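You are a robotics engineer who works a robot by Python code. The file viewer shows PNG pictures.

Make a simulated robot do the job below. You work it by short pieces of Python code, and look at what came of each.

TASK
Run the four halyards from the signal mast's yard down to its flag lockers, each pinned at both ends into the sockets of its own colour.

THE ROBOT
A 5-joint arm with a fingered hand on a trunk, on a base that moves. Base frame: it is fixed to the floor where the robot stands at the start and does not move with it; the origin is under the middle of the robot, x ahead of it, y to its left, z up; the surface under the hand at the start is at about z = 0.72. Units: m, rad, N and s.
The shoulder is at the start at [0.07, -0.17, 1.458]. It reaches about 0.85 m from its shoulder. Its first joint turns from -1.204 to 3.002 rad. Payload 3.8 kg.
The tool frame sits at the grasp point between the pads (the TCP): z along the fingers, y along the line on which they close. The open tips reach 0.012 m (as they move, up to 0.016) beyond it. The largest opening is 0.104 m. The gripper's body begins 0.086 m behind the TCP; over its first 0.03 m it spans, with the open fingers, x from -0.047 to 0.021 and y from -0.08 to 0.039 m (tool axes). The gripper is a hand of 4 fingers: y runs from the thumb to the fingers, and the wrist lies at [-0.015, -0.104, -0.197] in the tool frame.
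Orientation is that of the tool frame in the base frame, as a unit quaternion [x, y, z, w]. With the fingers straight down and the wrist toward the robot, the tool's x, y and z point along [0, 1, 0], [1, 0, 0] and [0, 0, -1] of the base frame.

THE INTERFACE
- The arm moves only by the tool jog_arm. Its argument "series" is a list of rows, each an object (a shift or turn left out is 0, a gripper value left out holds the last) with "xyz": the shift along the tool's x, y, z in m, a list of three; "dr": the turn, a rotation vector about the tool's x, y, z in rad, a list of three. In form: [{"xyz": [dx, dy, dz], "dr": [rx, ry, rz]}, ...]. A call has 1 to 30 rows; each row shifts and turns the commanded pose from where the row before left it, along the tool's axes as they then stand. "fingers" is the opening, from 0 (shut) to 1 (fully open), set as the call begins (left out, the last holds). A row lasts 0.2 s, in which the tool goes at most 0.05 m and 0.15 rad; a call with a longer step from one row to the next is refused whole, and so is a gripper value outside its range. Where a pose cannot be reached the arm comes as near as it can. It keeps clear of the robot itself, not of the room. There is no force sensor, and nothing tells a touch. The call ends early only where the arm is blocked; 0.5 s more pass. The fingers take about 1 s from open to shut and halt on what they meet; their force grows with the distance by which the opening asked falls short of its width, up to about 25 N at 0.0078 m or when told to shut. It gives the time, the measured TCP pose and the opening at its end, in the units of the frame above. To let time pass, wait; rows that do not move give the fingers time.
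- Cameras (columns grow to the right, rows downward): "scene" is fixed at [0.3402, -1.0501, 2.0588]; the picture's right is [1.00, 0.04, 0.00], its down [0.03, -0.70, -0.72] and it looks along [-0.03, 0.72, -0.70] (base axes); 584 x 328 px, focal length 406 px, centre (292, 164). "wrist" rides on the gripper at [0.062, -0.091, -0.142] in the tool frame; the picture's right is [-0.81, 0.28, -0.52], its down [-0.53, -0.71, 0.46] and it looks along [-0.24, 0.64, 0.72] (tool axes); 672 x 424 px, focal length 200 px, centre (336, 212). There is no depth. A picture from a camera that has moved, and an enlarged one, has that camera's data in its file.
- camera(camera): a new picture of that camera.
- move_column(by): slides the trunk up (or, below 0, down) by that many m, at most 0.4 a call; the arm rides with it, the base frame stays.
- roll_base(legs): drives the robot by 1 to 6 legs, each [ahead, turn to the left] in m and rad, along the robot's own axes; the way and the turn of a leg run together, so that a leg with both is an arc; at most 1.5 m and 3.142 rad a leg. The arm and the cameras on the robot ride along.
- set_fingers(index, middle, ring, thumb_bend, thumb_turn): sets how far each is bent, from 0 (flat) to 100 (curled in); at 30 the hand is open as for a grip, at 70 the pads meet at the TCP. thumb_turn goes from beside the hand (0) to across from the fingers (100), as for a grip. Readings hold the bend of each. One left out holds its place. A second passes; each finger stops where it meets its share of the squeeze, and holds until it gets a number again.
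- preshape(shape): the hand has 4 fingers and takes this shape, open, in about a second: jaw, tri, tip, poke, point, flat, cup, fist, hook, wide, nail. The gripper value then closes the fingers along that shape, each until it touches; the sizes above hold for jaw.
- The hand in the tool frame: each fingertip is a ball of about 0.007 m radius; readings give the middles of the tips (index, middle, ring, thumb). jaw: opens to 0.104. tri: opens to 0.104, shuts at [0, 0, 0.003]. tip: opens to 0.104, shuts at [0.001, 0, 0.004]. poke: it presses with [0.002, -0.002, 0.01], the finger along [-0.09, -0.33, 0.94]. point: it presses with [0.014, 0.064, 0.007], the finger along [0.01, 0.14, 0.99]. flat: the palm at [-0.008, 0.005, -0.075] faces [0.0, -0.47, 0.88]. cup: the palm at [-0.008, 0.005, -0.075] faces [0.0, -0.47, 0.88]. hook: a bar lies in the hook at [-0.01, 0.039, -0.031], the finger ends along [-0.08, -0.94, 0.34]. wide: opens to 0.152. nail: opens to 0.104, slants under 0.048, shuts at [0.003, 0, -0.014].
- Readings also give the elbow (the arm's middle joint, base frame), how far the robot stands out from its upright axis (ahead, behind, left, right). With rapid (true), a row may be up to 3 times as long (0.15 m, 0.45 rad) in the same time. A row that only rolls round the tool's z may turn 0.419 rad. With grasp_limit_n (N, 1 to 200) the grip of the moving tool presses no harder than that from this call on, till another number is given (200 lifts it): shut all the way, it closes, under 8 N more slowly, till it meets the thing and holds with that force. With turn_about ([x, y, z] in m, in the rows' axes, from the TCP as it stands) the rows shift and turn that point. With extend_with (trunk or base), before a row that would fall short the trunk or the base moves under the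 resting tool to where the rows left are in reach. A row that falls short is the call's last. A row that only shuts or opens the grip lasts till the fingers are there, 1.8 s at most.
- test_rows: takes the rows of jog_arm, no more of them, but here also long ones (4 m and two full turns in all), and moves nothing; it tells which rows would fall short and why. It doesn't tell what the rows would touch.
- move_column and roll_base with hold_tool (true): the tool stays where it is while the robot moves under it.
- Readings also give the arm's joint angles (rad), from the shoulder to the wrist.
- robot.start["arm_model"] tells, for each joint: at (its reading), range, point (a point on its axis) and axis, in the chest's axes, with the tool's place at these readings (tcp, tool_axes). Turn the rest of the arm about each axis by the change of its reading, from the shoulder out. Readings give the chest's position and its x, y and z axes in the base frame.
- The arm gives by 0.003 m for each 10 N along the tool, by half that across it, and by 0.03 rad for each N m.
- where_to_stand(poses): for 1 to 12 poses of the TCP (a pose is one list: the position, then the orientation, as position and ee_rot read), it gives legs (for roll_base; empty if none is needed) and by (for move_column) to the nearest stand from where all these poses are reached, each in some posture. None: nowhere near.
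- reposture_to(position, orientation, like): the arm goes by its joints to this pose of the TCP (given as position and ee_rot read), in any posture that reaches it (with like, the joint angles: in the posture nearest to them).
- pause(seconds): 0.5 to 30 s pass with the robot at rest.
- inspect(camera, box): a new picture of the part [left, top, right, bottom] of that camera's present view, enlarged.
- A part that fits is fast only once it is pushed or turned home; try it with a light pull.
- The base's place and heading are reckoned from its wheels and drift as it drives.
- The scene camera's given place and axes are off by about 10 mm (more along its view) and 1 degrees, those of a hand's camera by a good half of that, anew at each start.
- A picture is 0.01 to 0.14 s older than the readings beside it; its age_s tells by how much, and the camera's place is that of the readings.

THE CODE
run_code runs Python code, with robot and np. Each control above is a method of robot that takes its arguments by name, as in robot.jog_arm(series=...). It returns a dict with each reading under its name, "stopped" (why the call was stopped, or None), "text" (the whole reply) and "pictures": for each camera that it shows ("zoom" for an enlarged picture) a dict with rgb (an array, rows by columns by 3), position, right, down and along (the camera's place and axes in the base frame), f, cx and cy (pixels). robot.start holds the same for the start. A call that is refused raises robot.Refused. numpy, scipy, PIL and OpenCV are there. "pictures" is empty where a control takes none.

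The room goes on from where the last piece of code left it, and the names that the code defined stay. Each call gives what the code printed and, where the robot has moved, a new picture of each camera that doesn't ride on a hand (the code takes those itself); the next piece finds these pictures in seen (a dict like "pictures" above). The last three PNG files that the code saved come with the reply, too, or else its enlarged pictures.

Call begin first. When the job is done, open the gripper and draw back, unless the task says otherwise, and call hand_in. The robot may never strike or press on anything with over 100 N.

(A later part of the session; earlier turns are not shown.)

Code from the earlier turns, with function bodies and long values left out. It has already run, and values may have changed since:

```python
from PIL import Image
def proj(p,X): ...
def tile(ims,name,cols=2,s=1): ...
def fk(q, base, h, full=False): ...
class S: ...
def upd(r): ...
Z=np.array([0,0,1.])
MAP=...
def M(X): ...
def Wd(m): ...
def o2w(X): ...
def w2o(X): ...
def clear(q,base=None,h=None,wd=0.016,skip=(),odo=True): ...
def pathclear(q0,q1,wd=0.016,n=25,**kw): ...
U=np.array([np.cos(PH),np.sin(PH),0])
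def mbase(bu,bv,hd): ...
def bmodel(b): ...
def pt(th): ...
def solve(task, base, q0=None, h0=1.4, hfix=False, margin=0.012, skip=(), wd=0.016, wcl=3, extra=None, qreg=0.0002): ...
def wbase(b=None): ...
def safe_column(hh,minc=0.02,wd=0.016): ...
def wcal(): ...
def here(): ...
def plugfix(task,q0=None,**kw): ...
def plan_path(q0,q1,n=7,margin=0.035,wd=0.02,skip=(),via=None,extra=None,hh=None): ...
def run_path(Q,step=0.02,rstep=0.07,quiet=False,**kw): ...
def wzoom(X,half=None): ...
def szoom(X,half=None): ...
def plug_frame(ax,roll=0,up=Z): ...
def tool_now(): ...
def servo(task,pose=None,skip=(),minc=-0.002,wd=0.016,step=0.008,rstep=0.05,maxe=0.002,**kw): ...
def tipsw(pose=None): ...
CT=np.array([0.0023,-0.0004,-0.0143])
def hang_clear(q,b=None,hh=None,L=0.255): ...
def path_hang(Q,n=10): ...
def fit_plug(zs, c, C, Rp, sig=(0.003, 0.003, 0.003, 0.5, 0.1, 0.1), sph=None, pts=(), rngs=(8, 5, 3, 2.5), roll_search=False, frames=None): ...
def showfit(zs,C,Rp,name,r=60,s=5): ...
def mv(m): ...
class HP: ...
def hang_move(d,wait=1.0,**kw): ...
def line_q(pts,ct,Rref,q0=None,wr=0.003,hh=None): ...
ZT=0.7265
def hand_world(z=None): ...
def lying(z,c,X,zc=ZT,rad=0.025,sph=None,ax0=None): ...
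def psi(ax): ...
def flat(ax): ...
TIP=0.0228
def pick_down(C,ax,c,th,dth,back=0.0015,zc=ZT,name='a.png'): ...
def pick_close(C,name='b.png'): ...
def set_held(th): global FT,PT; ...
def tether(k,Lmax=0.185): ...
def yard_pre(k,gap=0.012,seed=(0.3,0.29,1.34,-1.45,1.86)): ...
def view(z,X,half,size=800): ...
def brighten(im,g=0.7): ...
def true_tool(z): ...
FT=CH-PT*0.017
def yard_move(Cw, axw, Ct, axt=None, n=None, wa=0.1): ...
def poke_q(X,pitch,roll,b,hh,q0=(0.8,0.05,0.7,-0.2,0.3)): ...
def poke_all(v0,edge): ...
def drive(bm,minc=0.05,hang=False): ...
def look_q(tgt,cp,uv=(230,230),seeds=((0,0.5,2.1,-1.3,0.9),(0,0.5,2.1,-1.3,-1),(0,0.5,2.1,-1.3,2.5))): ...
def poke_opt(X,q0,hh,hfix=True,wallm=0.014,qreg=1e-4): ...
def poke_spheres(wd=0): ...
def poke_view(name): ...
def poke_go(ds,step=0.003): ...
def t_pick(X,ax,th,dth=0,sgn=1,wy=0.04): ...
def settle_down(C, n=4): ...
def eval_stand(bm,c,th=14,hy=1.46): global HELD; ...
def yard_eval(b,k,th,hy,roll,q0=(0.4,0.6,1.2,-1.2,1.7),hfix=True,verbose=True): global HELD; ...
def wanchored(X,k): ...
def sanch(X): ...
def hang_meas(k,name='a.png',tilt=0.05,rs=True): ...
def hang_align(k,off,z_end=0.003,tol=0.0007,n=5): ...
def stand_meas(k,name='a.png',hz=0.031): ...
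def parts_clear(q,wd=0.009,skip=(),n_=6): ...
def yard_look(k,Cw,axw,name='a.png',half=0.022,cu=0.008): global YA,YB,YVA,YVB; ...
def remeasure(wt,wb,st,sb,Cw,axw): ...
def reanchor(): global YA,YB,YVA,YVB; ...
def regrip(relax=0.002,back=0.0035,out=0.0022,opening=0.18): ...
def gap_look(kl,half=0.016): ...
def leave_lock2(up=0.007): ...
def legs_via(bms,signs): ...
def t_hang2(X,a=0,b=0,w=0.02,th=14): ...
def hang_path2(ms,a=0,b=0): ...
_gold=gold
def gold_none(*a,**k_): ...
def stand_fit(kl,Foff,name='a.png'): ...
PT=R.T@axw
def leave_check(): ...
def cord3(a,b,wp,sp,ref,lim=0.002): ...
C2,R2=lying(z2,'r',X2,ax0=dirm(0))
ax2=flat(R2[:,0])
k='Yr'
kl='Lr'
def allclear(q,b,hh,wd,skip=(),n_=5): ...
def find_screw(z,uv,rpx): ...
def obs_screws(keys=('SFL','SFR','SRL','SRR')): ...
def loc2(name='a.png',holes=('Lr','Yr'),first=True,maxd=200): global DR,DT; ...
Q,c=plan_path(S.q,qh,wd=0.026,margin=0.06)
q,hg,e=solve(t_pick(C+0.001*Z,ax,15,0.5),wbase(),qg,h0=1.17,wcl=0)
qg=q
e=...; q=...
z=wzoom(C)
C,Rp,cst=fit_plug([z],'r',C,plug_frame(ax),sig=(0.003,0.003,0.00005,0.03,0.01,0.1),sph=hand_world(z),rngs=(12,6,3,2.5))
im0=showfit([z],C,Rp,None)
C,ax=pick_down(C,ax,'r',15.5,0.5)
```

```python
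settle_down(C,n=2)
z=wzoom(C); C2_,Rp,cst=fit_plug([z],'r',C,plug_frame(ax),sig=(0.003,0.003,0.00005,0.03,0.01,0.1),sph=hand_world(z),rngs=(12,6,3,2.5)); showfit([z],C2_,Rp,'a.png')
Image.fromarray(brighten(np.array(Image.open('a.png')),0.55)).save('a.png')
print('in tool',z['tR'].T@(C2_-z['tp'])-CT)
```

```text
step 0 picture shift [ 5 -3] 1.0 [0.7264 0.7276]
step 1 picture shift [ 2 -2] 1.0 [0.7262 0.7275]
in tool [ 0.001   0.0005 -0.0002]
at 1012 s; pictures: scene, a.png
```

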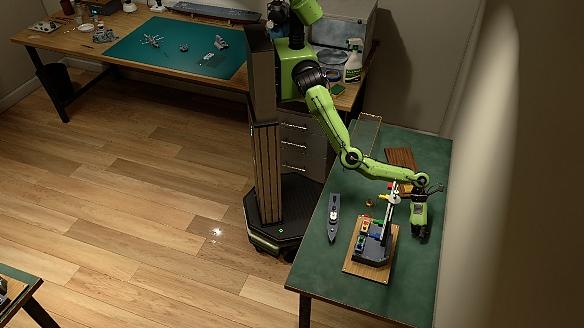

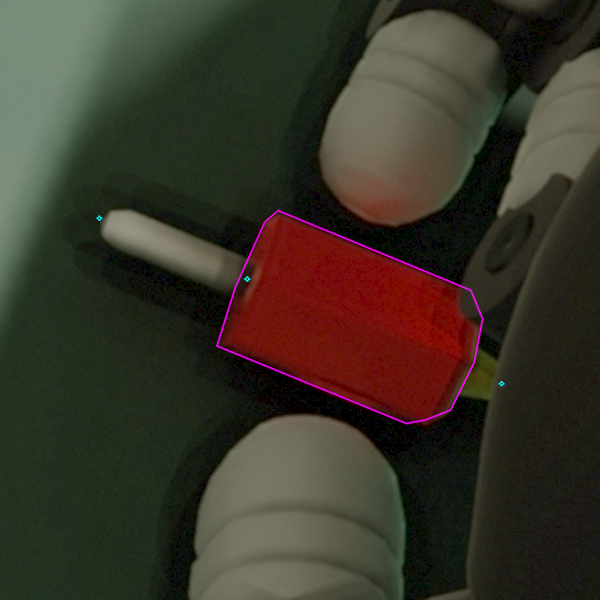

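```python
pick_close(C2_); print(tipsw())
Image.fromarray(brighten(np.array(Image.open('b.png')),0.55)).save('b.png')
```

```text
0.0096 [ 0.0042  0.0095 -0.0137  0.0038 -0.0144 -0.016 ]
0.0078
0.0054 [ 0.004   0.0093 -0.0131  0.0039 -0.0136 -0.015 ]
[[0.2238 0.1367 0.7333]
 [0.2238 0.1597 0.7342]]
at 1016 s; pictures: scene, b.png
```

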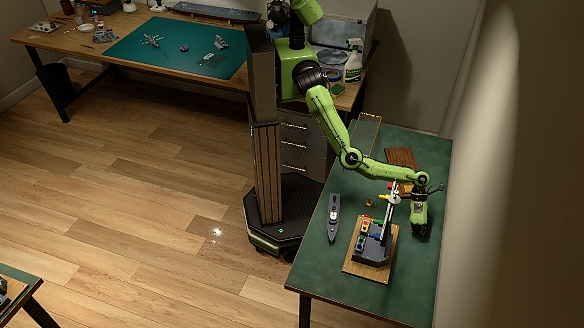

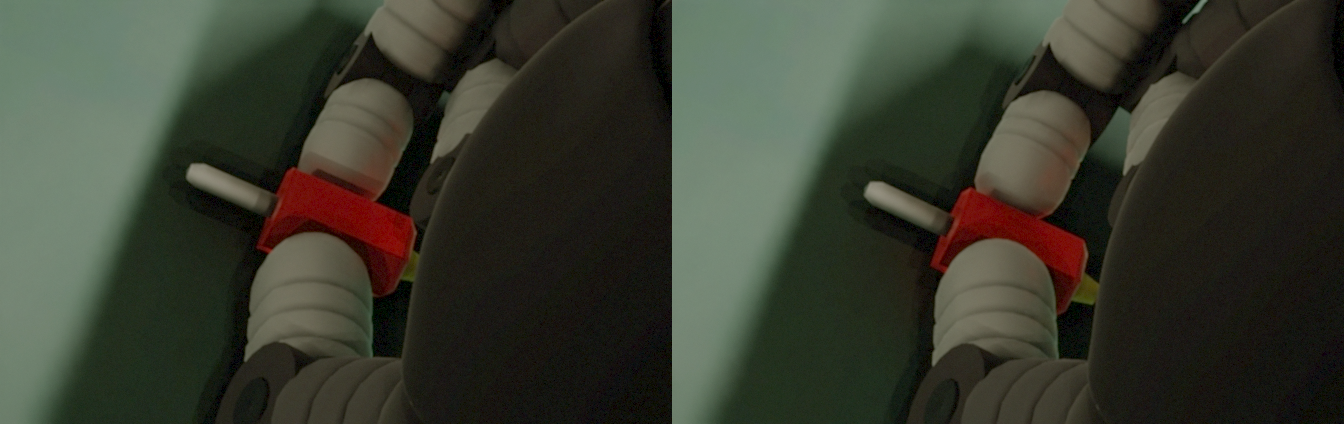

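```python
set_held(14); HELD=True
safe_column(S.h+0.035,minc=0.004,wd=0.009); print(S.w)
p,R=here(); Q,E=line_q([Wd([0.2,0.168,0.775])],CT,R,wr=0.02); print(Q[-1],E,pathclear(Q[0],Q[1],wd=0.009),allclear(Q[-1],wbase(),S.h,0.009,(),4))
run_path(Q,step=0.005)
for hh in np.linspace(S.h,1.46,6): print(round(hh,3),allclear(S.q,wbase(),hh,0.009,(),3))
safe_column(S.h+0.10,wd=0.009); print(S.w,M(o2w(S.p)))
tile([robot.camera(camera='wrist')['pictures']['wrist']['rgb'],szoom(Wd([0.1,0.16,ZT]),70)['rgb']],'b.png')
```

```text
0.0053
[ 0.2478  0.78    1.1772 -1.5523  1.9981] [0.0] (0.0291, 'wall', 26) [('table', 10, 0.047), ('wall', 26, 0.05), ('board', 18, 0.052), ('railL', 20, 0.069)]
at [0.203  0.166  0.7594] q err [ 0.0032  0.     -0.0042 -0.0007 -0.0051] h 1.1991 w 0.0053
1.199 [('table', 10, 0.047), ('wall', 26, 0.05), ('board', 18, 0.052)]
1.251 [('wall', 26, 0.05), ('ant0.14', 31, 0.075), ('yard', 31, 0.077)]
1.303 [('wall', 26, 0.05), ('yard', 22, 0.069), ('ant0.14', 22, 0.072)]
1.356 [('wall', 26, 0.05), ('ant0.14', 22, 0.07), ('yard', 22, 0.071)]
1.408 [('wall', 26, 0.05), ('uyard', 20, 0.076), ('ant0.14', 20, 0.076)]
1.46 [('wall', 26, 0.05), ('uyard', 18, 0.091), ('ant0.14', 18, 0.096)]
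0.0053 [0.2008 0.1659 0.8586]
at 1020 s; pictures: scene, b.png
```

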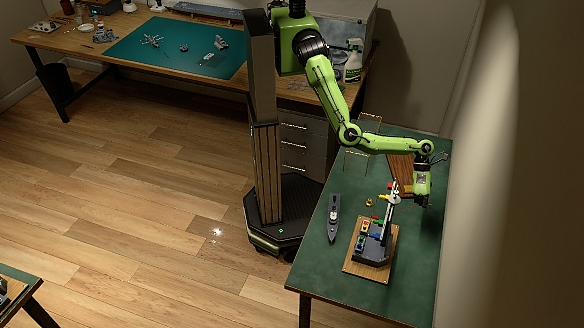

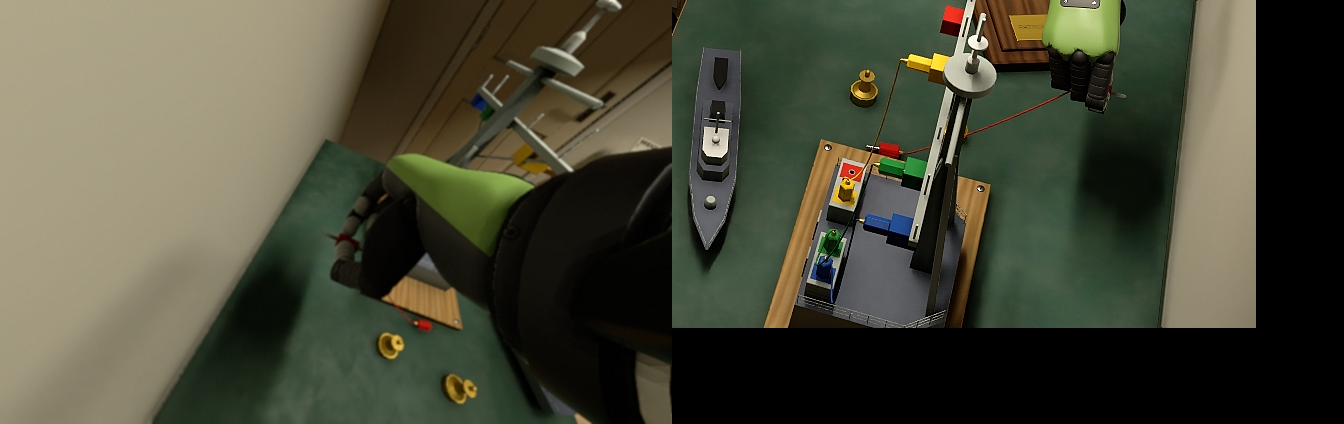

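```python
ims=[]
for d in (0.025,0.02,0.015,0.015,0.015,0.015,0.02):
    upd(robot.move_column(by=d))
    if d==0.02: ims.append(szoom(Wd([0.14,0.16,ZT]),50)['rgb'])
upd(robot.pause(seconds=2))
safe_column(1.46,wd=0.009); upd(robot.pause(seconds=3)); print(S.w,S.h,M(o2w(S.p)),hang_clear(S.q))
ims.append(szoom(Wd([0.14,0.16,0.8]),60)['rgb']); ims.append(brighten(wzoom(o2w(S.p)+here()[1]@CT)['rgb'],0.6)); tile(ims,'b.png')
```

```text
0.0053 1.4609 [0.2007 0.166  1.0205] (0.0376, 'table')
at 1035 s; pictures: scene, b.png
```

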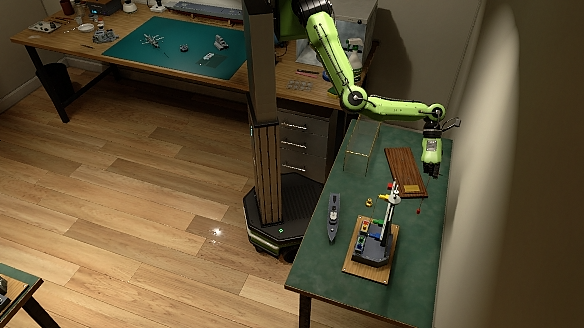

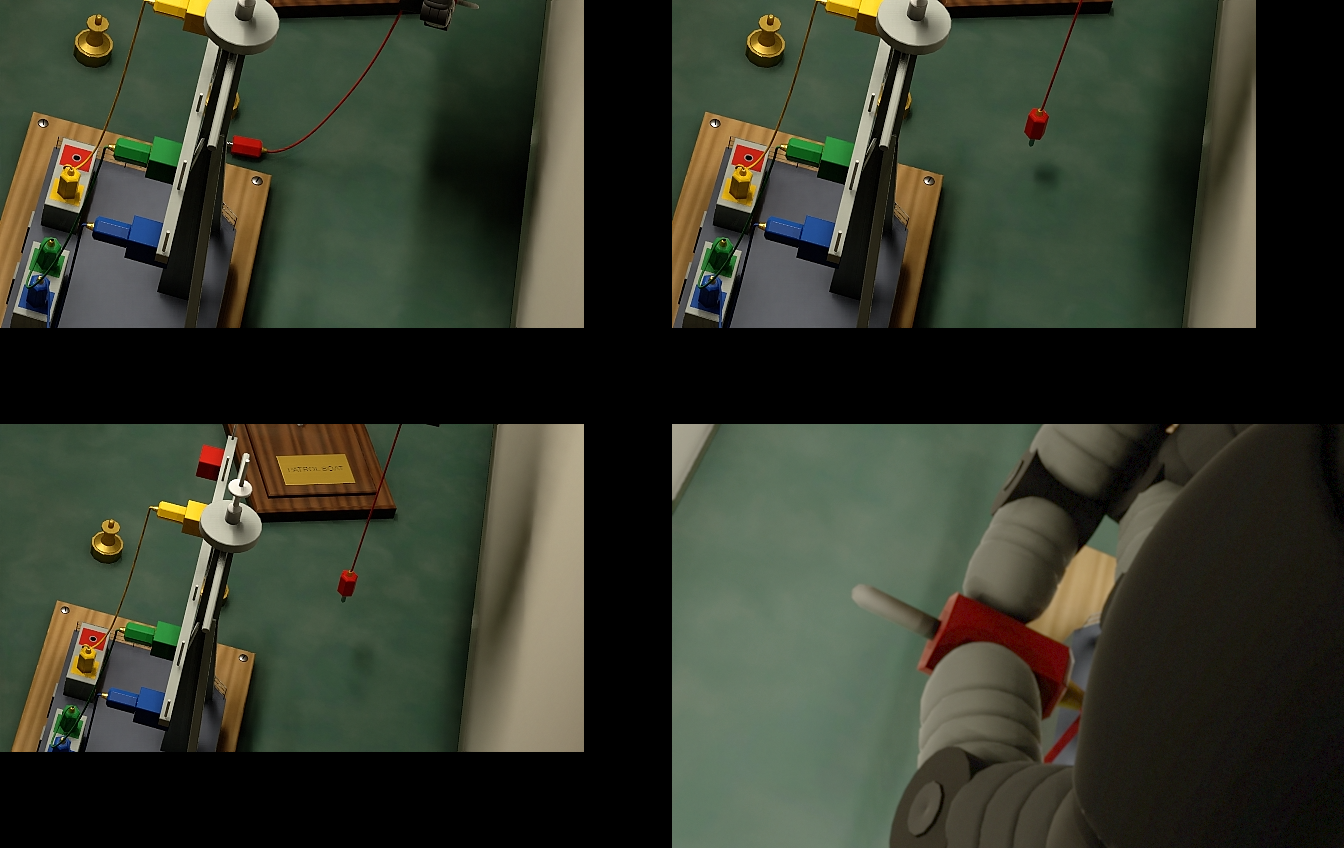

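```python
bm=bmodel(wbase()); print(bm)
for dh in (0,3,6):
    b=mbase(bm[0],bm[1],bm[2]+dh); print('dh',dh); yard_eval(b,k,14,1.46,0)
    for a_,b_ in ((0,0),(10,0),(0,10),(10,10),(-10,0),(0,-10)):
        q,_,e=solve(t_hang2(Wd([0,0.06,1.035]),a_,b_),b,[-0.5,1.0,1.8,-1.6,2.4],h0=1.46,hfix=True,wcl=0); p,R=fk(q,b,1.46); print('   hang',a_,b_,q,round(e,4),round(np.linalg.norm(p+R@FT-Wd([0,0.06,1.035])),4),allclear(q,b,1.46,0.009,n_=2),'pin',round(psi(R@PT)),round(np.degrees(np.arcsin((R@PT)[2]))),'down in tool',np.round(R.T@-Z,2))
HELD=True
```

```text
[-0.4899  0.4826 32.4658]
dh 0
     [-0.36, 0.82, 1.55, -1.54, 2.36] 1.46 0.0 roll -11 [('Yy', 3, 0.008), ('plugYy', 3, 0.011), ('yard', 3, 0.017), ('ant0.08', 3, 0.018)]
     [-0.47, 0.82, 1.65, -1.57, 2.44] 1.46 0.0 roll -12 [('plugYy', 3, 0.016), ('cordy', 3, 0.022), ('Yy', 3, 0.036), ('yard', 4, 0.049)]
   hang 0 0 [-0.75    1.1115  1.7793 -1.5928  2.7182] 0.0085 0.0006 [('disc', 2, 0.044), ('uyard', 28, 0.045)] pin 6 8 down in tool [-0.35 -0.39  0.85]
   hang 10 0 [-0.75    1.1151  1.7793 -1.5906  2.6473] 0.0053 0.0004 [('disc', 3, 0.043), ('uyard', 28, 0.044)] pin 8 4 down in tool [-0.29 -0.41  0.86]
   hang 0 10 [-0.75    1.1258  1.7784 -1.5731  2.4085] 0.0091 0.0007 [('mtop2', 4, 0.037), ('disc', 4, 0.037)] pin 15 -8 down in tool [-0.09 -0.44  0.89]
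   hang 10 10 [-0.75    1.1264  1.7785 -1.5735  2.3976] 0.0057 0.0004 [('mtop2', 4, 0.037), ('disc', 4, 0.037)] pin 15 -8 down in tool [-0.08 -0.44  0.89]
   hang -10 0 [-0.75    1.1048  1.7795 -1.5963  2.8491] 0.0115 0.0008 [('disc', 2, 0.046), ('uyard', 28, 0.048)] pin 1 14 down in tool [-0.45 -0.35  0.82]
   hang 0 -10 [-0.75    1.1012  1.7797 -1.5993  2.922 ] 0.0071 0.0005 [('disc', 2, 0.048), ('ant0.08', 10, 0.049)] pin -1 17 down in tool [-0.5  -0.32  0.8 ]
dh 3
     [-0.42, 0.84, 1.54, -1.56, 2.42] 1.46 0.0 roll -14 [('Yy', 3, 0.01), ('plugYy', 3, 0.013), ('yard', 3, 0.017), ('ant0.08', 3, 0.018)]
     [-0.52, 0.84, 1.64, -1.59, 2.5] 1.46 0.0 roll -14 [('plugYy', 3, 0.018), ('cordy', 3, 0.023), ('Yy', 3, 0.037), ('yard', 3, 0.049)]
   hang 0 0 [-0.75    1.0785  1.7367 -1.6764  2.7678] 0.0097 0.0007 [('uyard', 28, 0.046), ('disc', 2, 0.046)] pin 2 9 down in tool [-0.36 -0.45  0.82]
   hang 10 0 [-0.75    1.0821  1.7367 -1.6745  2.6957] 0.0065 0.0005 [('uyard', 28, 0.044), ('disc', 2, 0.045)] pin 4 5 down in tool [-0.3  -0.47  0.83]
   hang 0 10 [-0.75    1.0928  1.7358 -1.6586  2.4556] 0.0104 0.0007 [('disc', 3, 0.04), ('mtop2', 4, 0.04)] pin 10 -7 down in tool [-0.09 -0.5   0.86]
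   hang 10 10 [-0.75    1.0934  1.7359 -1.6589  2.4443] 0.007 0.0005 [('mtop2', 4, 0.04), ('disc', 3, 0.04)] pin 10 -8 down in tool [-0.08 -0.5   0.86]
   hang -10 0 [-0.75    1.0719  1.7368 -1.6791  2.9001] 0.0127 0.0009 [('ant0.08', 10, 0.046), ('disc', 28, 0.048)] pin -2 15 down in tool [-0.47 -0.4   0.79]
   hang 0 -10 [-0.75    1.071   1.737  -1.6807  2.922 ] 0.0085 0.0006 [('ant0.08', 10, 0.046), ('disc', 28, 0.048)] pin -2 16 down in tool [-0.48 -0.39  0.78]
dh 6
     [-0.47, 0.85, 1.53, -1.58, 2.48] 1.46 0.0 roll -17 [('Yy', 3, 0.011), ('plugYy', 3, 0.015), ('yard', 3, 0.017), ('ant0.08', 4, 0.018)]
     [-0.57, 0.85, 1.62, -1.62, 2.56] 1.46 0.0 roll -17 [('plugYy', 3, 0.02), ('cordy', 3, 0.025), ('Yy', 3, 0.037), ('yard', 3, 0.049)]
   hang 0 0 [-0.75    1.0461  1.6861 -1.7478  2.8103] 0.011 0.0008 [('ant0.08', 10, 0.045), ('uyard', 28, 0.046)] pin -1 10 down in tool [-0.37 -0.5   0.78]
   hang 10 0 [-0.75    1.0497  1.686  -1.7462  2.7371] 0.0079 0.0006 [('uyard', 28, 0.045), ('ant0.08', 10, 0.045)] pin 1 6 down in tool [-0.31 -0.52  0.8 ]
   hang 0 10 [-0.75    1.0602  1.6853 -1.7316  2.4953] 0.0117 0.0009 [('uyard', 28, 0.041), ('ant0.08', 28, 0.041)] pin 6 -6 down in tool [-0.09 -0.56  0.83]
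   hang 10 10 [-0.75    1.0608  1.6853 -1.7319  2.4838] 0.0083 0.0006 [('uyard', 28, 0.041), ('ant0.08', 28, 0.041)] pin 6 -7 down in tool [-0.08 -0.56  0.83]
   hang -10 0 [-0.75    1.0406  1.6863 -1.7494  2.922 ] 0.014 0.001 [('ant0.08', 10, 0.044), ('disc', 28, 0.048)] pin -4 15 down in tool [-0.46 -0.46  0.76]
   hang 0 -10 [-0.75    1.0408  1.6863 -1.7506  2.922 ] 0.0099 0.0007 [('ant0.08', 10, 0.044), ('disc', 28, 0.047)] pin -4 15 down in tool [-0.46 -0.46  0.76]
at 1035 s; pictures: none, as the robot has not moved
```

```python
b=wbase(); cam_p=np.array([0.062,-0.091,-0.142]); cr=np.array([-0.81,0.28,-0.52]); cd=np.array([-0.53,-0.71,0.46]); ca=np.array([-0.24,0.64,0.72])
def campx(p,R,X):
    d=R.T@(X-p)-cam_p; return np.round([336+200*(d@cr)/(d@ca),212+200*(d@cd)/(d@ca)])
for zz in (1.035,1.068):
  q=np.array([-0.7,1.1,1.78,-1.6,2.6])
  for j0 in (-0.7,-0.6,-0.5,-0.4,-0.3,-0.2):
    X=Wd([0,0.06,zz])
    q,_,e=solve(lambda p,R:np.r_[p+R@FT-X,0.02*(R@PT)[2]],b,q,h0=1.46,hfix=True,wcl=0,extra=lambda q,h,p,R:np.array([0.05*(q[0]-j0)]),qreg=1e-5); p,R=fk(q,b,1.46)
    print(zz,q,round(e,4),allclear(q,b,1.46,0.009,n_=2),'pin',round(psi(R@PT)),'down',np.round(R.T@-Z,2),'px',campx(p,R,MAP['Lr']))
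```

```text
1.035 [-0.7     1.0885  1.761  -1.6309  2.5339] 0.0 [('disc', 3, 0.042), ('uyard', 28, 0.043)] pin 7 down [-0.22 -0.44  0.87] px [278. 391.]
1.035 [-0.6     1.0323  1.7151 -1.7182  2.4855] 0.0 [('uyard', 28, 0.043), ('disc', 2, 0.044)] pin 1 down [-0.22 -0.45  0.87] px [276. 394.]
1.035 [-0.5     0.9835  1.6557 -1.804   2.4503] 0.0 [('uyard', 28, 0.043), ('ant0.04', 28, 0.044)] pin -5 down [-0.21 -0.46  0.86] px [276. 397.]
1.035 [-0.4     0.9418  1.5816 -1.8854  2.4277] 0.0 [('ant0.08', 10, 0.042), ('disc', 28, 0.042)] pin -12 down [-0.21 -0.47  0.86] px [275. 400.]
1.035 [-0.3     0.9068  1.4921 -1.9594  2.4167] 0.0 [('ant0.08', 10, 0.039), ('disc', 28, 0.04)] pin -20 down [-0.21 -0.48  0.85] px [274. 402.]
1.035 [-0.2763  0.9024  1.4656 -1.96    2.3324] 0.0021 [('ant0.08', 10, 0.038), ('disc', 28, 0.038)] pin -19 down [-0.14 -0.49  0.86] px [262. 399.]
1.068 [-0.7     1.133   1.8161 -1.7825  2.5328] 0.0 [('mtop', 4, 0.054), ('mtop2', 2, 0.057)] pin 5 down [-0.21 -0.52  0.83] px [262. 429.]
1.068 [-0.6     1.0776  1.7685 -1.857   2.4784] 0.0 [('mtop', 4, 0.056), ('disc', 28, 0.057)] pin -1 down [-0.21 -0.53  0.82] px [261. 431.]
1.068 [-0.5     1.0292  1.708  -1.9321  2.4366] 0.0 [('disc', 28, 0.054), ('mtop2', 28, 0.056)] pin -7 down [-0.2  -0.53  0.82] px [261. 433.]
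1.068 [-0.4502  1.0092  1.6708 -1.96    2.376 ] 0.0012 [('disc', 28, 0.052), ('mtop2', 28, 0.054)] pin -9 down [-0.17 -0.54  0.83] px [253. 432.]
1.068 [-0.4286  1.0034  1.6516 -1.96    2.2859] 0.0034 [('disc', 28, 0.05), ('mtop2', 28, 0.053)] pin -8 down [-0.09 -0.54  0.83] px [237. 428.]
1.068 [-0.4031  0.9967  1.6285 -1.96    2.175 ] 0.0057 [('disc', 28, 0.048), ('mtop', 4, 0.049)] pin -7 down [ 0.   -0.54  0.84] px [218. 422.]
at 1035 s; pictures: none, as the robot has not moved
```

```python
def hang_path3(ms,j0s):
    Q=[S.q]
    for m,j0 in zip(ms,j0s):
        X=Wd(m); q,_,e=solve(lambda p,R:np.r_[p+R@FT-X,0.02*(R@PT)[2]],wbase(),Q[-1],h0=S.h,hfix=True,wcl=0,extra=lambda q,h,p,R:np.array([0.01*(q[0]-j0)]),qreg=1e-5); p,R=fk(q,wbase(),S.h)
        print(q,round(e,4),pathclear(Q[-1],q,wd=0.009),path_hang([Q[-1],q]),'pin',round(psi(R@PT)),'down',np.round(R.T@-Z,2)); Q.append(q)
    return Q
print(S.q,M(here()[0]+here()[1]@FT))
Q=hang_path3([(0.165,0.2,1.06),(0.11,0.23,1.08),(0.04,0.23,1.08),(-0.015,0.19,1.08),(-0.02,0.13,1.075),(-0.012,0.085,1.07),(0,0.06,1.068)],[0.15,-0.05,-0.3,-0.55,-0.68,-0.7,-0.7])
```

```text
[ 0.251  0.778  1.169 -1.55   1.993] [0.1843 0.1707 1.035 ]
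[ 0.15    0.7941  1.4203 -1.6683  1.9546] 0.0 (0.0503, 'wall', 26) (0.0376, 'table') pin 5 down [-0.24 -0.1   0.97]
[-0.05    0.8297  1.7725 -1.8088  2.0002] 0.0 (0.0808, 'wall', 26) (0.0509, 'br2') pin 12 down [-0.24 -0.16  0.96]
[-0.3     0.8892  2.0336 -1.8845  2.1511] 0.0 (0.0994, 'ant0.14', 18) (0.0427, 'br2') pin 15 down [-0.24 -0.2   0.95]
[-0.55    0.9971  2.144  -1.9322  2.3781] 0.0 (0.0953, 'ant0.14', 2) (0.0445, 'br1') pin 12 down [-0.23 -0.3   0.93]
[-0.68    1.0892  2.0409 -1.8878  2.5078] 0.0 (0.0847, 'ant0.14', 28) (0.0305, 'Yr') pin 9 down [-0.22 -0.42  0.88]
[-0.7     1.114   1.9048 -1.8395  2.5357] 0.0 (0.0742, 'uyard', 28) (0.0017, 'cordy') pin 6 down [-0.21 -0.49  0.84]
[-0.7     1.1317  1.8148 -1.7786  2.5329] 0.0 (0.0535, 'mtop', 4) (-0.0246, 'cordy') pin 5 down [-0.21 -0.52  0.83]
at 1035 s; pictures: none, as the robot has not moved
```

```python
run_path(Q[:6],step=0.007,rstep=0.04); upd(robot.pause(seconds=4)); print(S.w)
obs=loc2(first=False)
Image.fromarray(robot.camera(camera='wrist')['pictures']['wrist']['rgb']).save('b.png')
```

```text
at [-0.0024  0.1217  1.0616] q err [-0.011   0.0068  0.0031  0.0068  0.0162] h 1.4609 w 0.0054
0.0054
localize ['Lr', 'Yr', 'SFL', 'SFR', 'SRL'] shift [ 0.5166 -0.7117 -0.037   1.6789] res px [ 0.4  1.3 -0.8  2.7  0.2 -1.2  0.2 -1.1 -0.1 -1.7] base [-0.4914  0.4823 32.562 ]
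at 1051 s; pictures: scene, a.png, b.png
```

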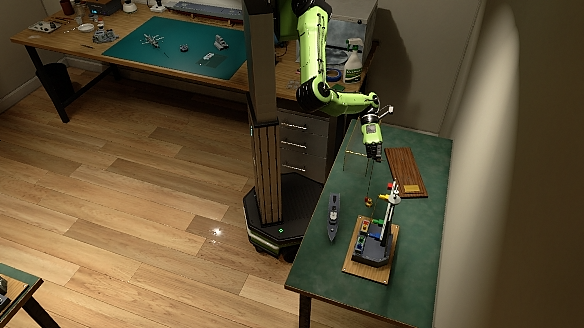

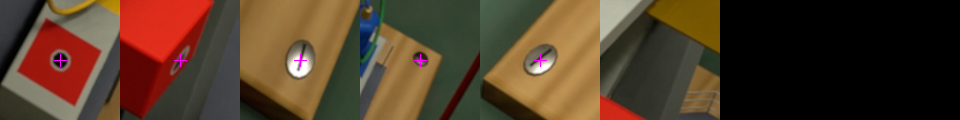

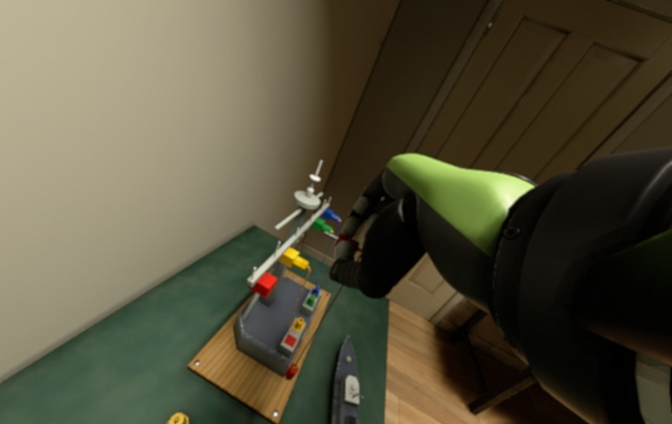

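```python
gold=_gold; FREE=['Lr']
Q=hang_path3([(-0.012,0.09,1.07),(-0.004,0.064,1.066),(-0.002,0.061,1.056)],[-0.69,-0.69,-0.69])
run_path(Q,step=0.003,rstep=0.03); upd(robot.pause(seconds=8))
p,R=tool_now(); HP.C=p+R@FT-Z*.2245; HP.R=plug_frame(-Z); print(proj(wcal(),w2o(MAP['Lr'])))
a=wzoom(MAP[kl]+Z*0.02); b=szoom(MAP[kl]+Z*0.02,24); tile([a['rgb'],b['rgb']],'b.png')
off=hang_meas(kl)
```

```text
[-0.69    1.1086  1.9124 -1.8434  2.5273] 0.0 (0.0743, 'uyard', 28) (0.0054, 'lockL') pin 6 down [-0.21 -0.48  0.85]
[-0.69    1.118   1.8213 -1.7917  2.5294] 0.0 (0.0584, 'mtop', 4) (-0.0211, 'cordy') pin 5 down [-0.21 -0.51  0.83]
[-0.69    1.1075  1.7943 -1.7382  2.5297] 0.0 (0.0539, 'mtop', 4) (-0.0243, 'cordy') pin 5 down [-0.21 -0.49  0.85]
at [0.0157 0.0521 1.0442] q err [ 0.006  -0.0025 -0.0033 -0.0058 -0.0077] h 1.4611 w 0.0054
[274.547  403.0826]
  ferrule [-2.8101 -1.6532 52.4988] 0.24
tip off mm [-0.7599 -1.9905 16.7659] tilt [ 0.049 -0.003] cost 0.434 anch [[2.9, -3.4]] 1
at 1065 s; pictures: scene, b.png, a.png
```

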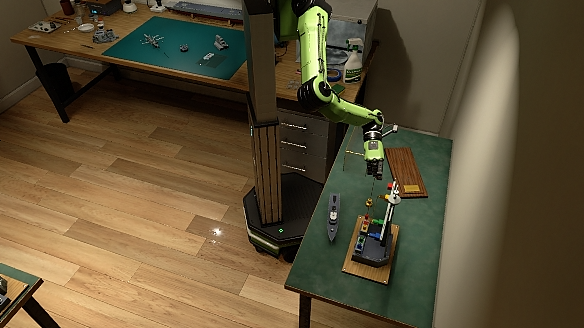

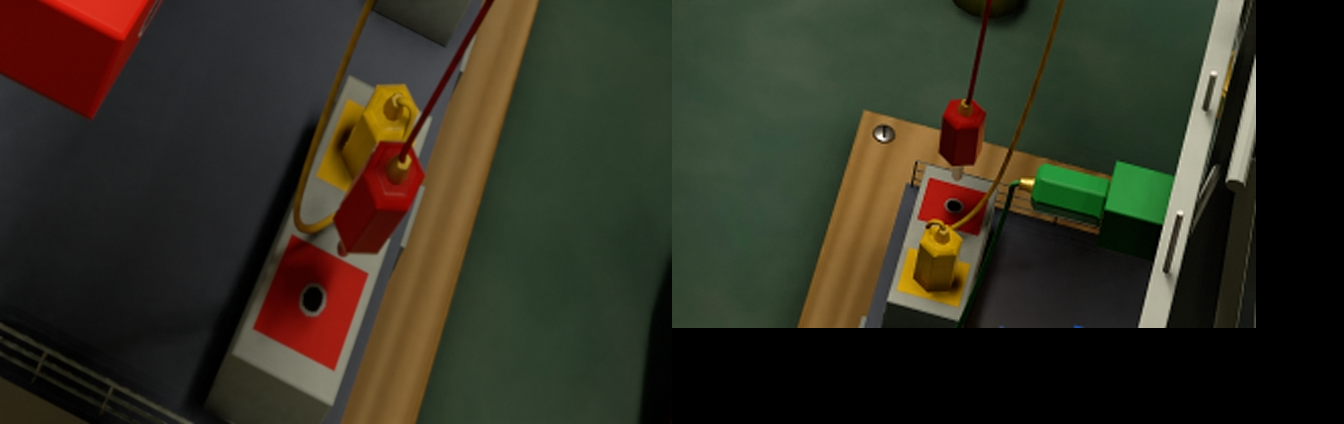

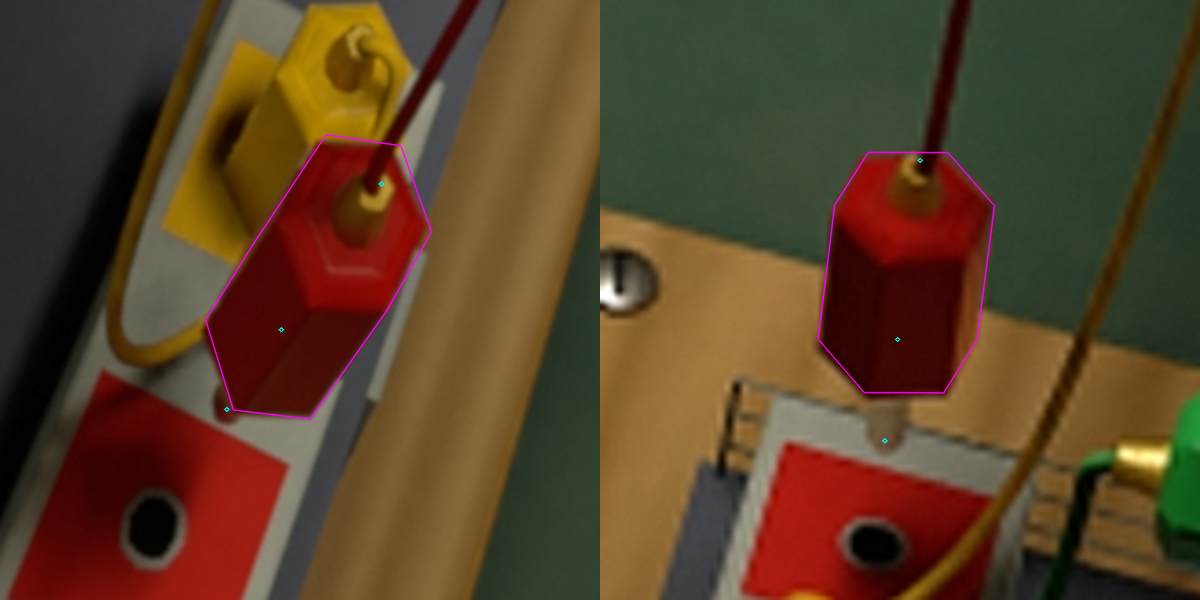

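```python
hang_move([-off[0]*0.85,-off[1]*0.85,0.006-off[2]],wait=7); print(clear(S.q,wd=0.009),S.q)
off=hang_meas(kl)
```

```text
(0.0488, 'mtop2', 4) [-0.66   1.08   1.768 -1.71   2.498]
  ferrule [-1.7757  0.0262 42.2678] 0.46
tip off mm [ 0.907  -0.5488  6.4888] tilt [ 0.065 -0.008] cost 0.52 anch [[6.1, -8.7]] 1
at 1073 s; pictures: scene, a.png
```

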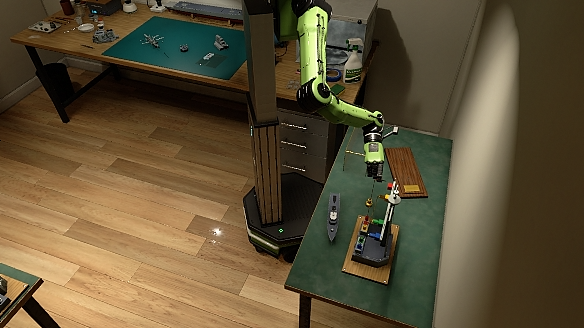

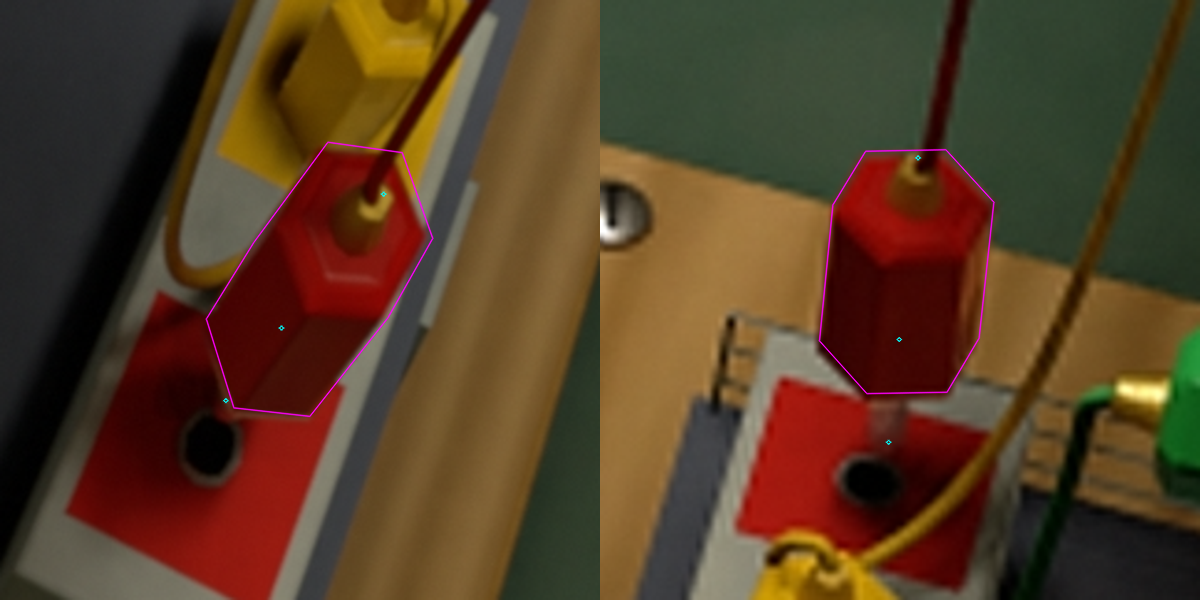

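```python
gold=gold_none
hang_move([-0.0007,0.0003,-0.0035],wait=7)
HP.R=plug_frame(-Z); off=hang_meas(kl,tilt=0.03)
```

```text
gold None None
tip off mm [-1.1252 -0.5366  2.6726] tilt [ 0.039 -0.024] cost 0.322 anch None 0
at 1081 s; pictures: scene, a.png
```

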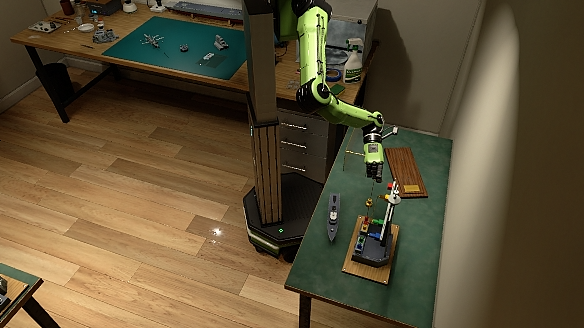

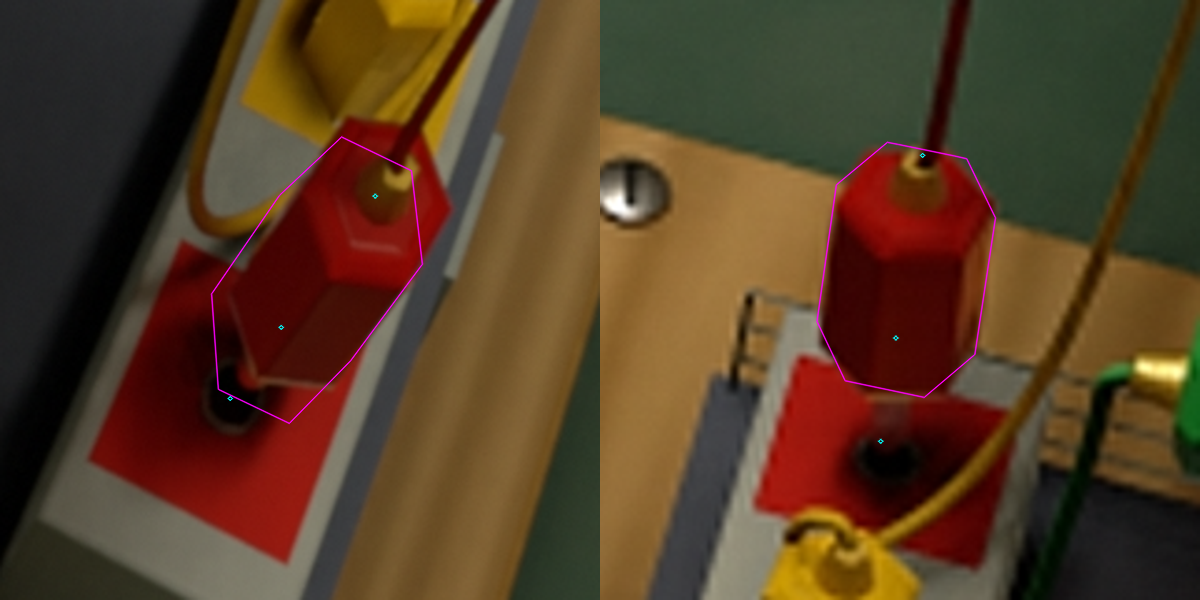

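```python
hang_move([0.0003,0.0003,-.007],wait=3,n=7)
a=wzoom(MAP[kl]+Z*0.02); b=szoom(MAP[kl]+Z*0.02,24); b['cx']+=0.7*b['f']/4837
def two(a,b,X,name,half=0.03,w=640,g=0.6):
    ims=[brighten(view(z,X,half,w)['rgb'],g) for z in (a,b)]
    if name: tile(ims,name)
    return ims
ims=two(a,b,MAP[kl]+Z*0.016,None,0.036)
hang_move([0,0,-.006],wait=3,n=6)
a=wzoom(MAP[kl]+Z*0.02); b=szoom(MAP[kl]+Z*0.02,24); b['cx']+=0.7*b['f']/4837
ims+=two(a,b,MAP[kl]+Z*0.016,None,0.036); tile(ims,'a.png')
```

```text
at 1090 s; pictures: scene, a.png
```

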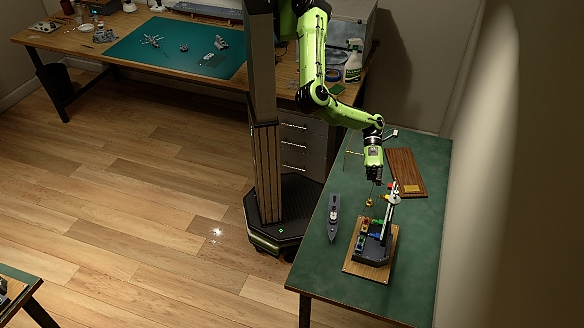

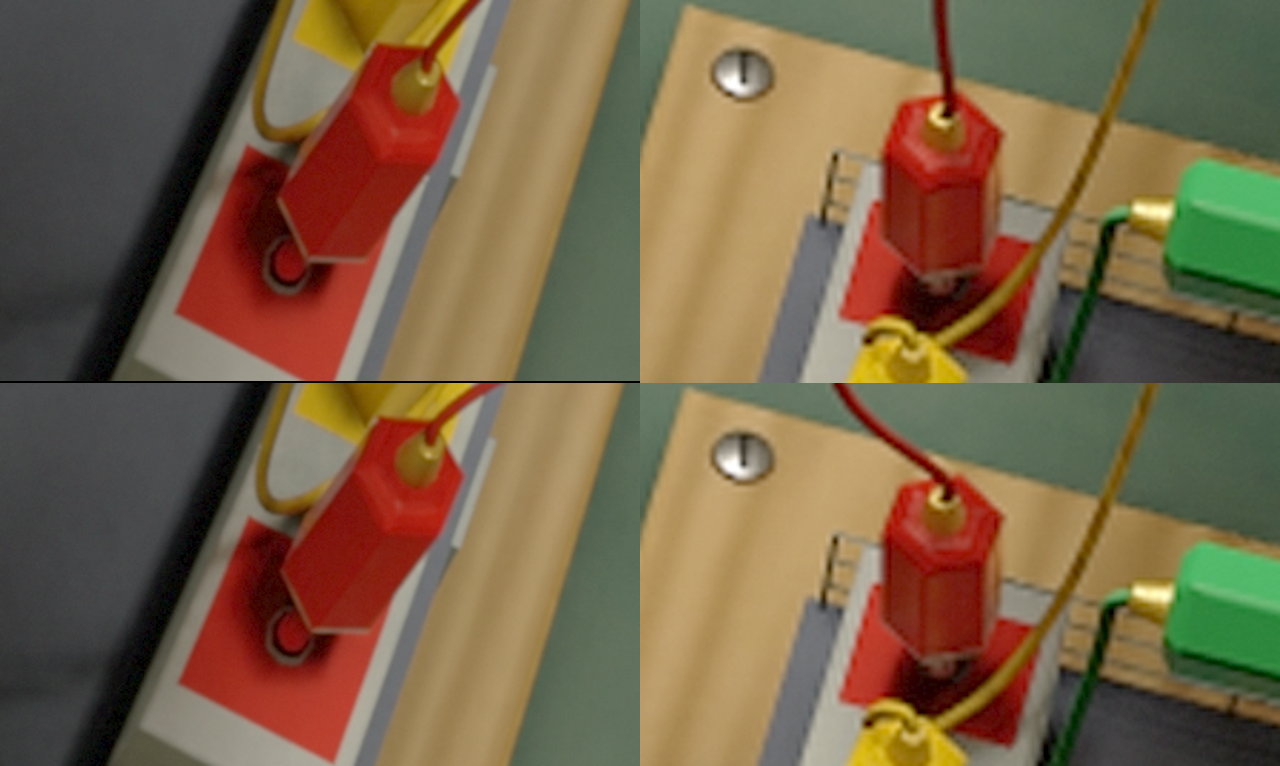

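```python
CH=CT+np.array([0.001,-.001,.004]); PT=pt(13)
qp=yard_pre(k,.018,(-0.47,0.82,1.65,-1.57,2.44))
Q,c=plan_path(S.q,qp,extra=tether(kl),margin=0.028,wd=0.009); print(c)
for q in Q:
    p,R=fk(q,wbase(),S.h); F=p+R@FT; print(q,M(F),round(np.linalg.norm(F-MAP[kl]-Z*0.035),3),round(psi(R@PT)),parts_clear(q,n_=3))
```

```text
[-0.454   0.8237  1.6467 -1.5988  2.4131] 3.012075197695299e-08 (0.0197, 'Yr', 28) (-77, 39) | seated [-0.3502  0.8154  1.5487 -1.5661  2.3388] 8.754582934682318e-08 (-0.0105, 'Yr', 28) (0.0033, 'yard', 28) (0.0033, 'yard', 28)
(0.0197, 'Yr', 28)
[-0.63   1.04   1.726 -1.665  2.47 ] [-0.0013  0.0629  1.0299] 0.202 5 [('disc', 3, 0.042), ('mtop2', 4, 0.046), ('ant0.08', 9, 0.049)]
[-0.6087  1.012   1.719  -1.6623  2.4632] [-0.0042  0.0685  1.0218] 0.194 4 [('disc', 4, 0.044), ('plugYy', 8, 0.048), ('ant0.08', 8, 0.049)]
[-0.5874  0.9839  1.7121 -1.6596  2.4565] [-0.0069  0.0747  1.0136] 0.187 3 [('plugYy', 8, 0.044), ('disc', 4, 0.046), ('Yr', 10, 0.047)]
[-0.5661  0.9559  1.7051 -1.6569  2.4497] [-0.0094  0.0815  1.0054] 0.179 2 [('plugYy', 0, 0.039), ('Yr', 10, 0.044), ('cordy', 0, 0.046)]
[-0.5448  0.9278  1.6982 -1.6542  2.4429] [-0.0117  0.089   0.9972] 0.172 2 [('plugYy', 0, 0.034), ('cordy', 0, 0.041), ('Yr', 10, 0.042)]
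[-0.5235  0.8998  1.6912 -1.6515  2.4361] [-0.0139  0.097   0.989 ] 0.166 1 [('plugYy', 1, 0.031), ('cordy', 1, 0.037), ('Yr', 10, 0.042)]
[-0.5022  0.8718  1.6843 -1.6488  2.4293] [-0.0158  0.1057  0.9809] 0.161 0 [('plugYy', 2, 0.028), ('cordy', 2, 0.034), ('Yr', 10, 0.042)]
[-0.4781  0.8445  1.6724 -1.6288  2.4203] [-0.0142  0.1159  0.9718] 0.155 0 [('plugYy', 3, 0.026), ('cordy', 2, 0.031), ('Yr', 8, 0.04)]
[-0.454   0.8237  1.6467 -1.5988  2.4131] [-0.0101  0.1216  0.9631] 0.149 0 [('plugYy', 3, 0.021), ('cordy', 3, 0.026), ('Yr', 0, 0.035)]
at 1090 s; pictures: none, as the robot has not moved
```

```python
run_path(Q,step=0.004,rstep=0.04); upd(robot.pause(seconds=2))
tile([brighten(szoom(MAP[kl]+Z*0.02,18)['rgb'],0.7),brighten(wzoom(MAP[kl]+Z*0.02)['rgb'],0.7)],'b.png')
p,R=tool_now(); Cw=p+R@CH; axw=R@PT
yard_look(k,Cw,axw,half=.036,cu=.016)
```

```text
at [0.0047 0.1156 0.9471] q err [-0.007   0.0023  0.0023  0.0088  0.0039] h 1.4611 w 0.0049
  block off [7.8 0.5] 0.36 [-1.6 -0.5] 0.51
second picture starts at row 660
at 1098 s; pictures: scene, b.png, a.png
```

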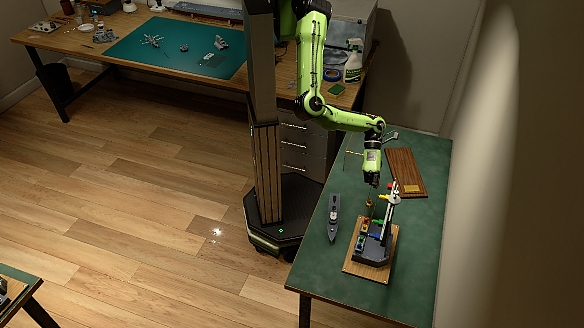

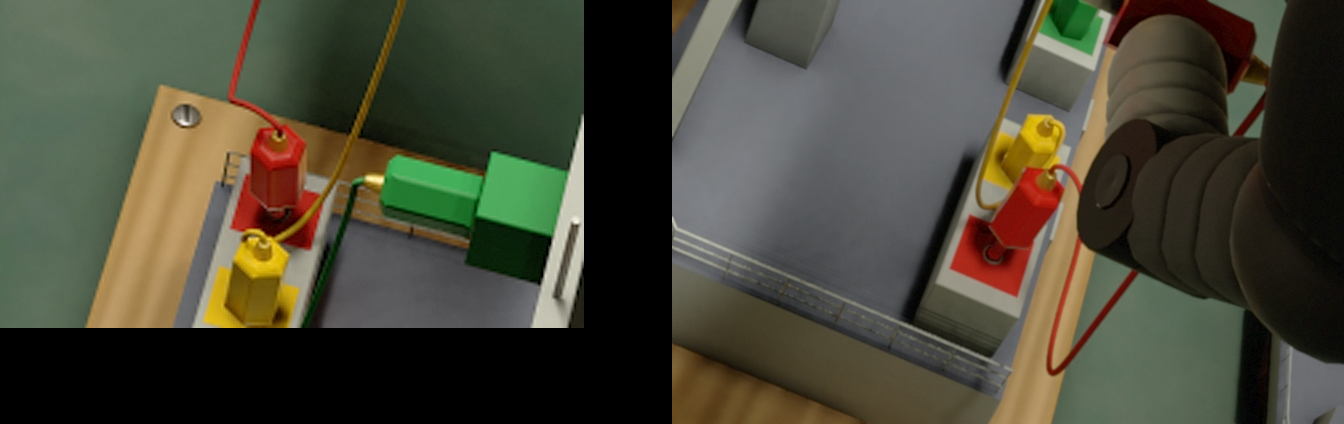

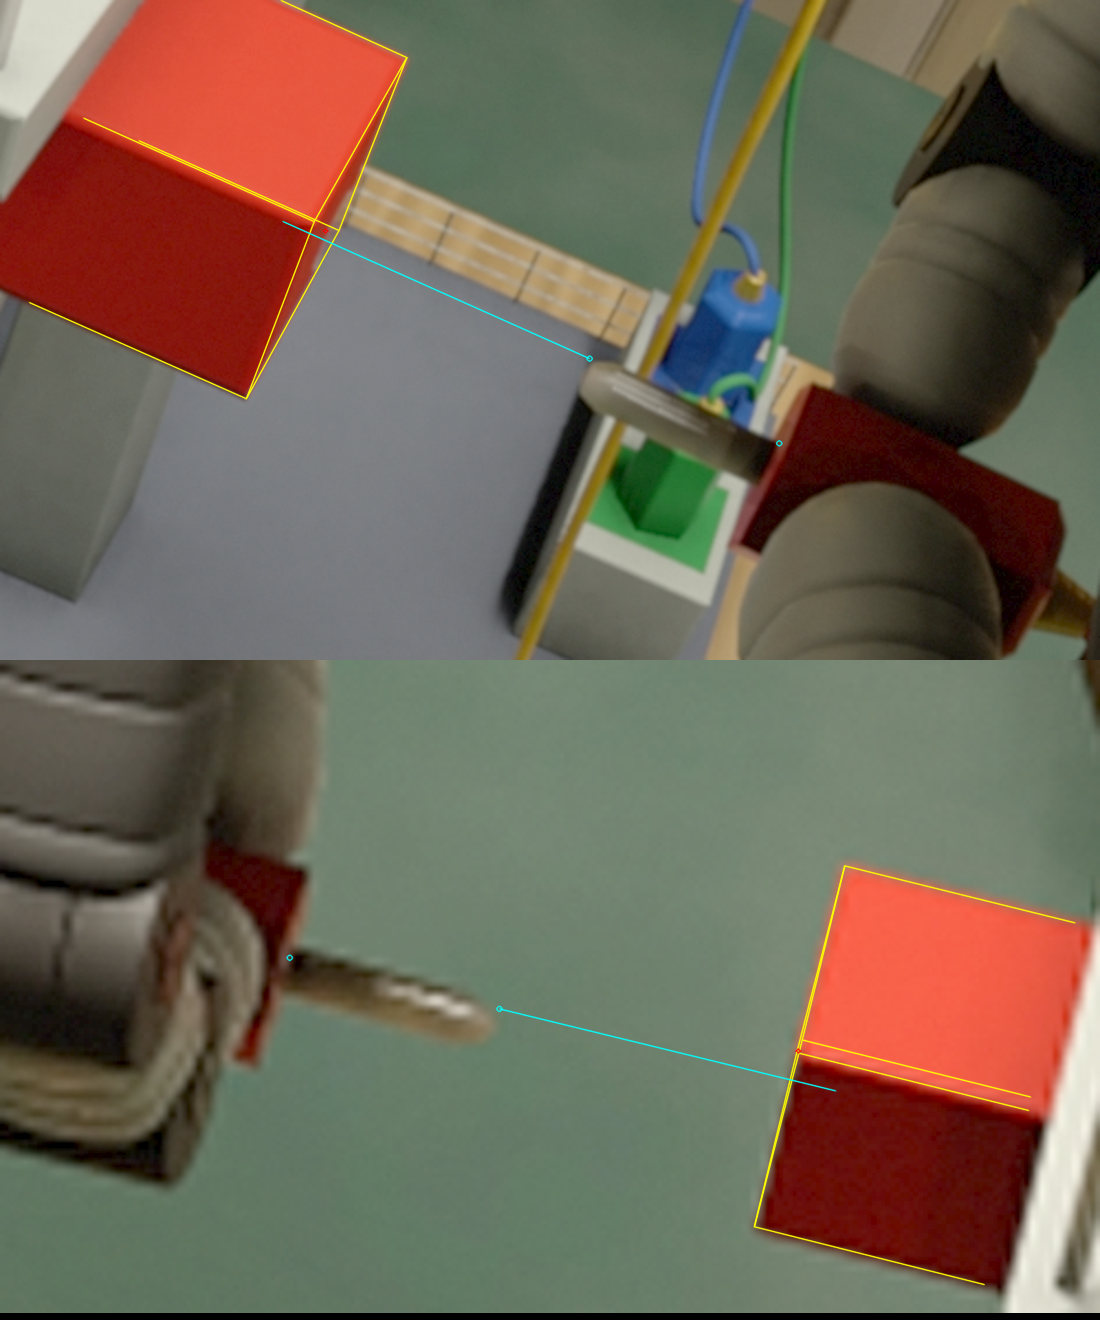

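```python
Cw,axw=remeasure((582,378),(768,464),(497,1026),(285,971),Cw,axw)
p,R=true_tool(YA); CH=R.T@(Cw-p); PT=R.T@axw; print(CH-CT,PT)
Ct=MAP[k]-U*(TIP+0.006); yard_move(Cw,axw,Ct); Cw=Ct.copy(); axw=U.copy(); print(parts_clear(S.q,skip=(k,)))
yard_look(k,Cw,axw)
```

```text
res [-0.4 -0.2  0.4  0.2 -0.4 -0.1  0.3  0.2]
tip-hole [-19.1343  -0.9413  -3.578 ] axis [ 0.9999 -0.0127  0.0041]
[-0.0005 -0.0019  0.0049] [0.9736 0.0173 0.2278]
[('plugYy', 3, 0.019), ('cordy', 3, 0.026), ('Yy', 3, 0.027), ('ant0.08', 4, 0.036), ('yard', 3, 0.036), ('ant0.14', 8, 0.04)]
  block off [-8.  2.] 0.59 [-1.6 -0.5] 0.52
second picture starts at row 657
at 1099 s; pictures: scene, a.png
```

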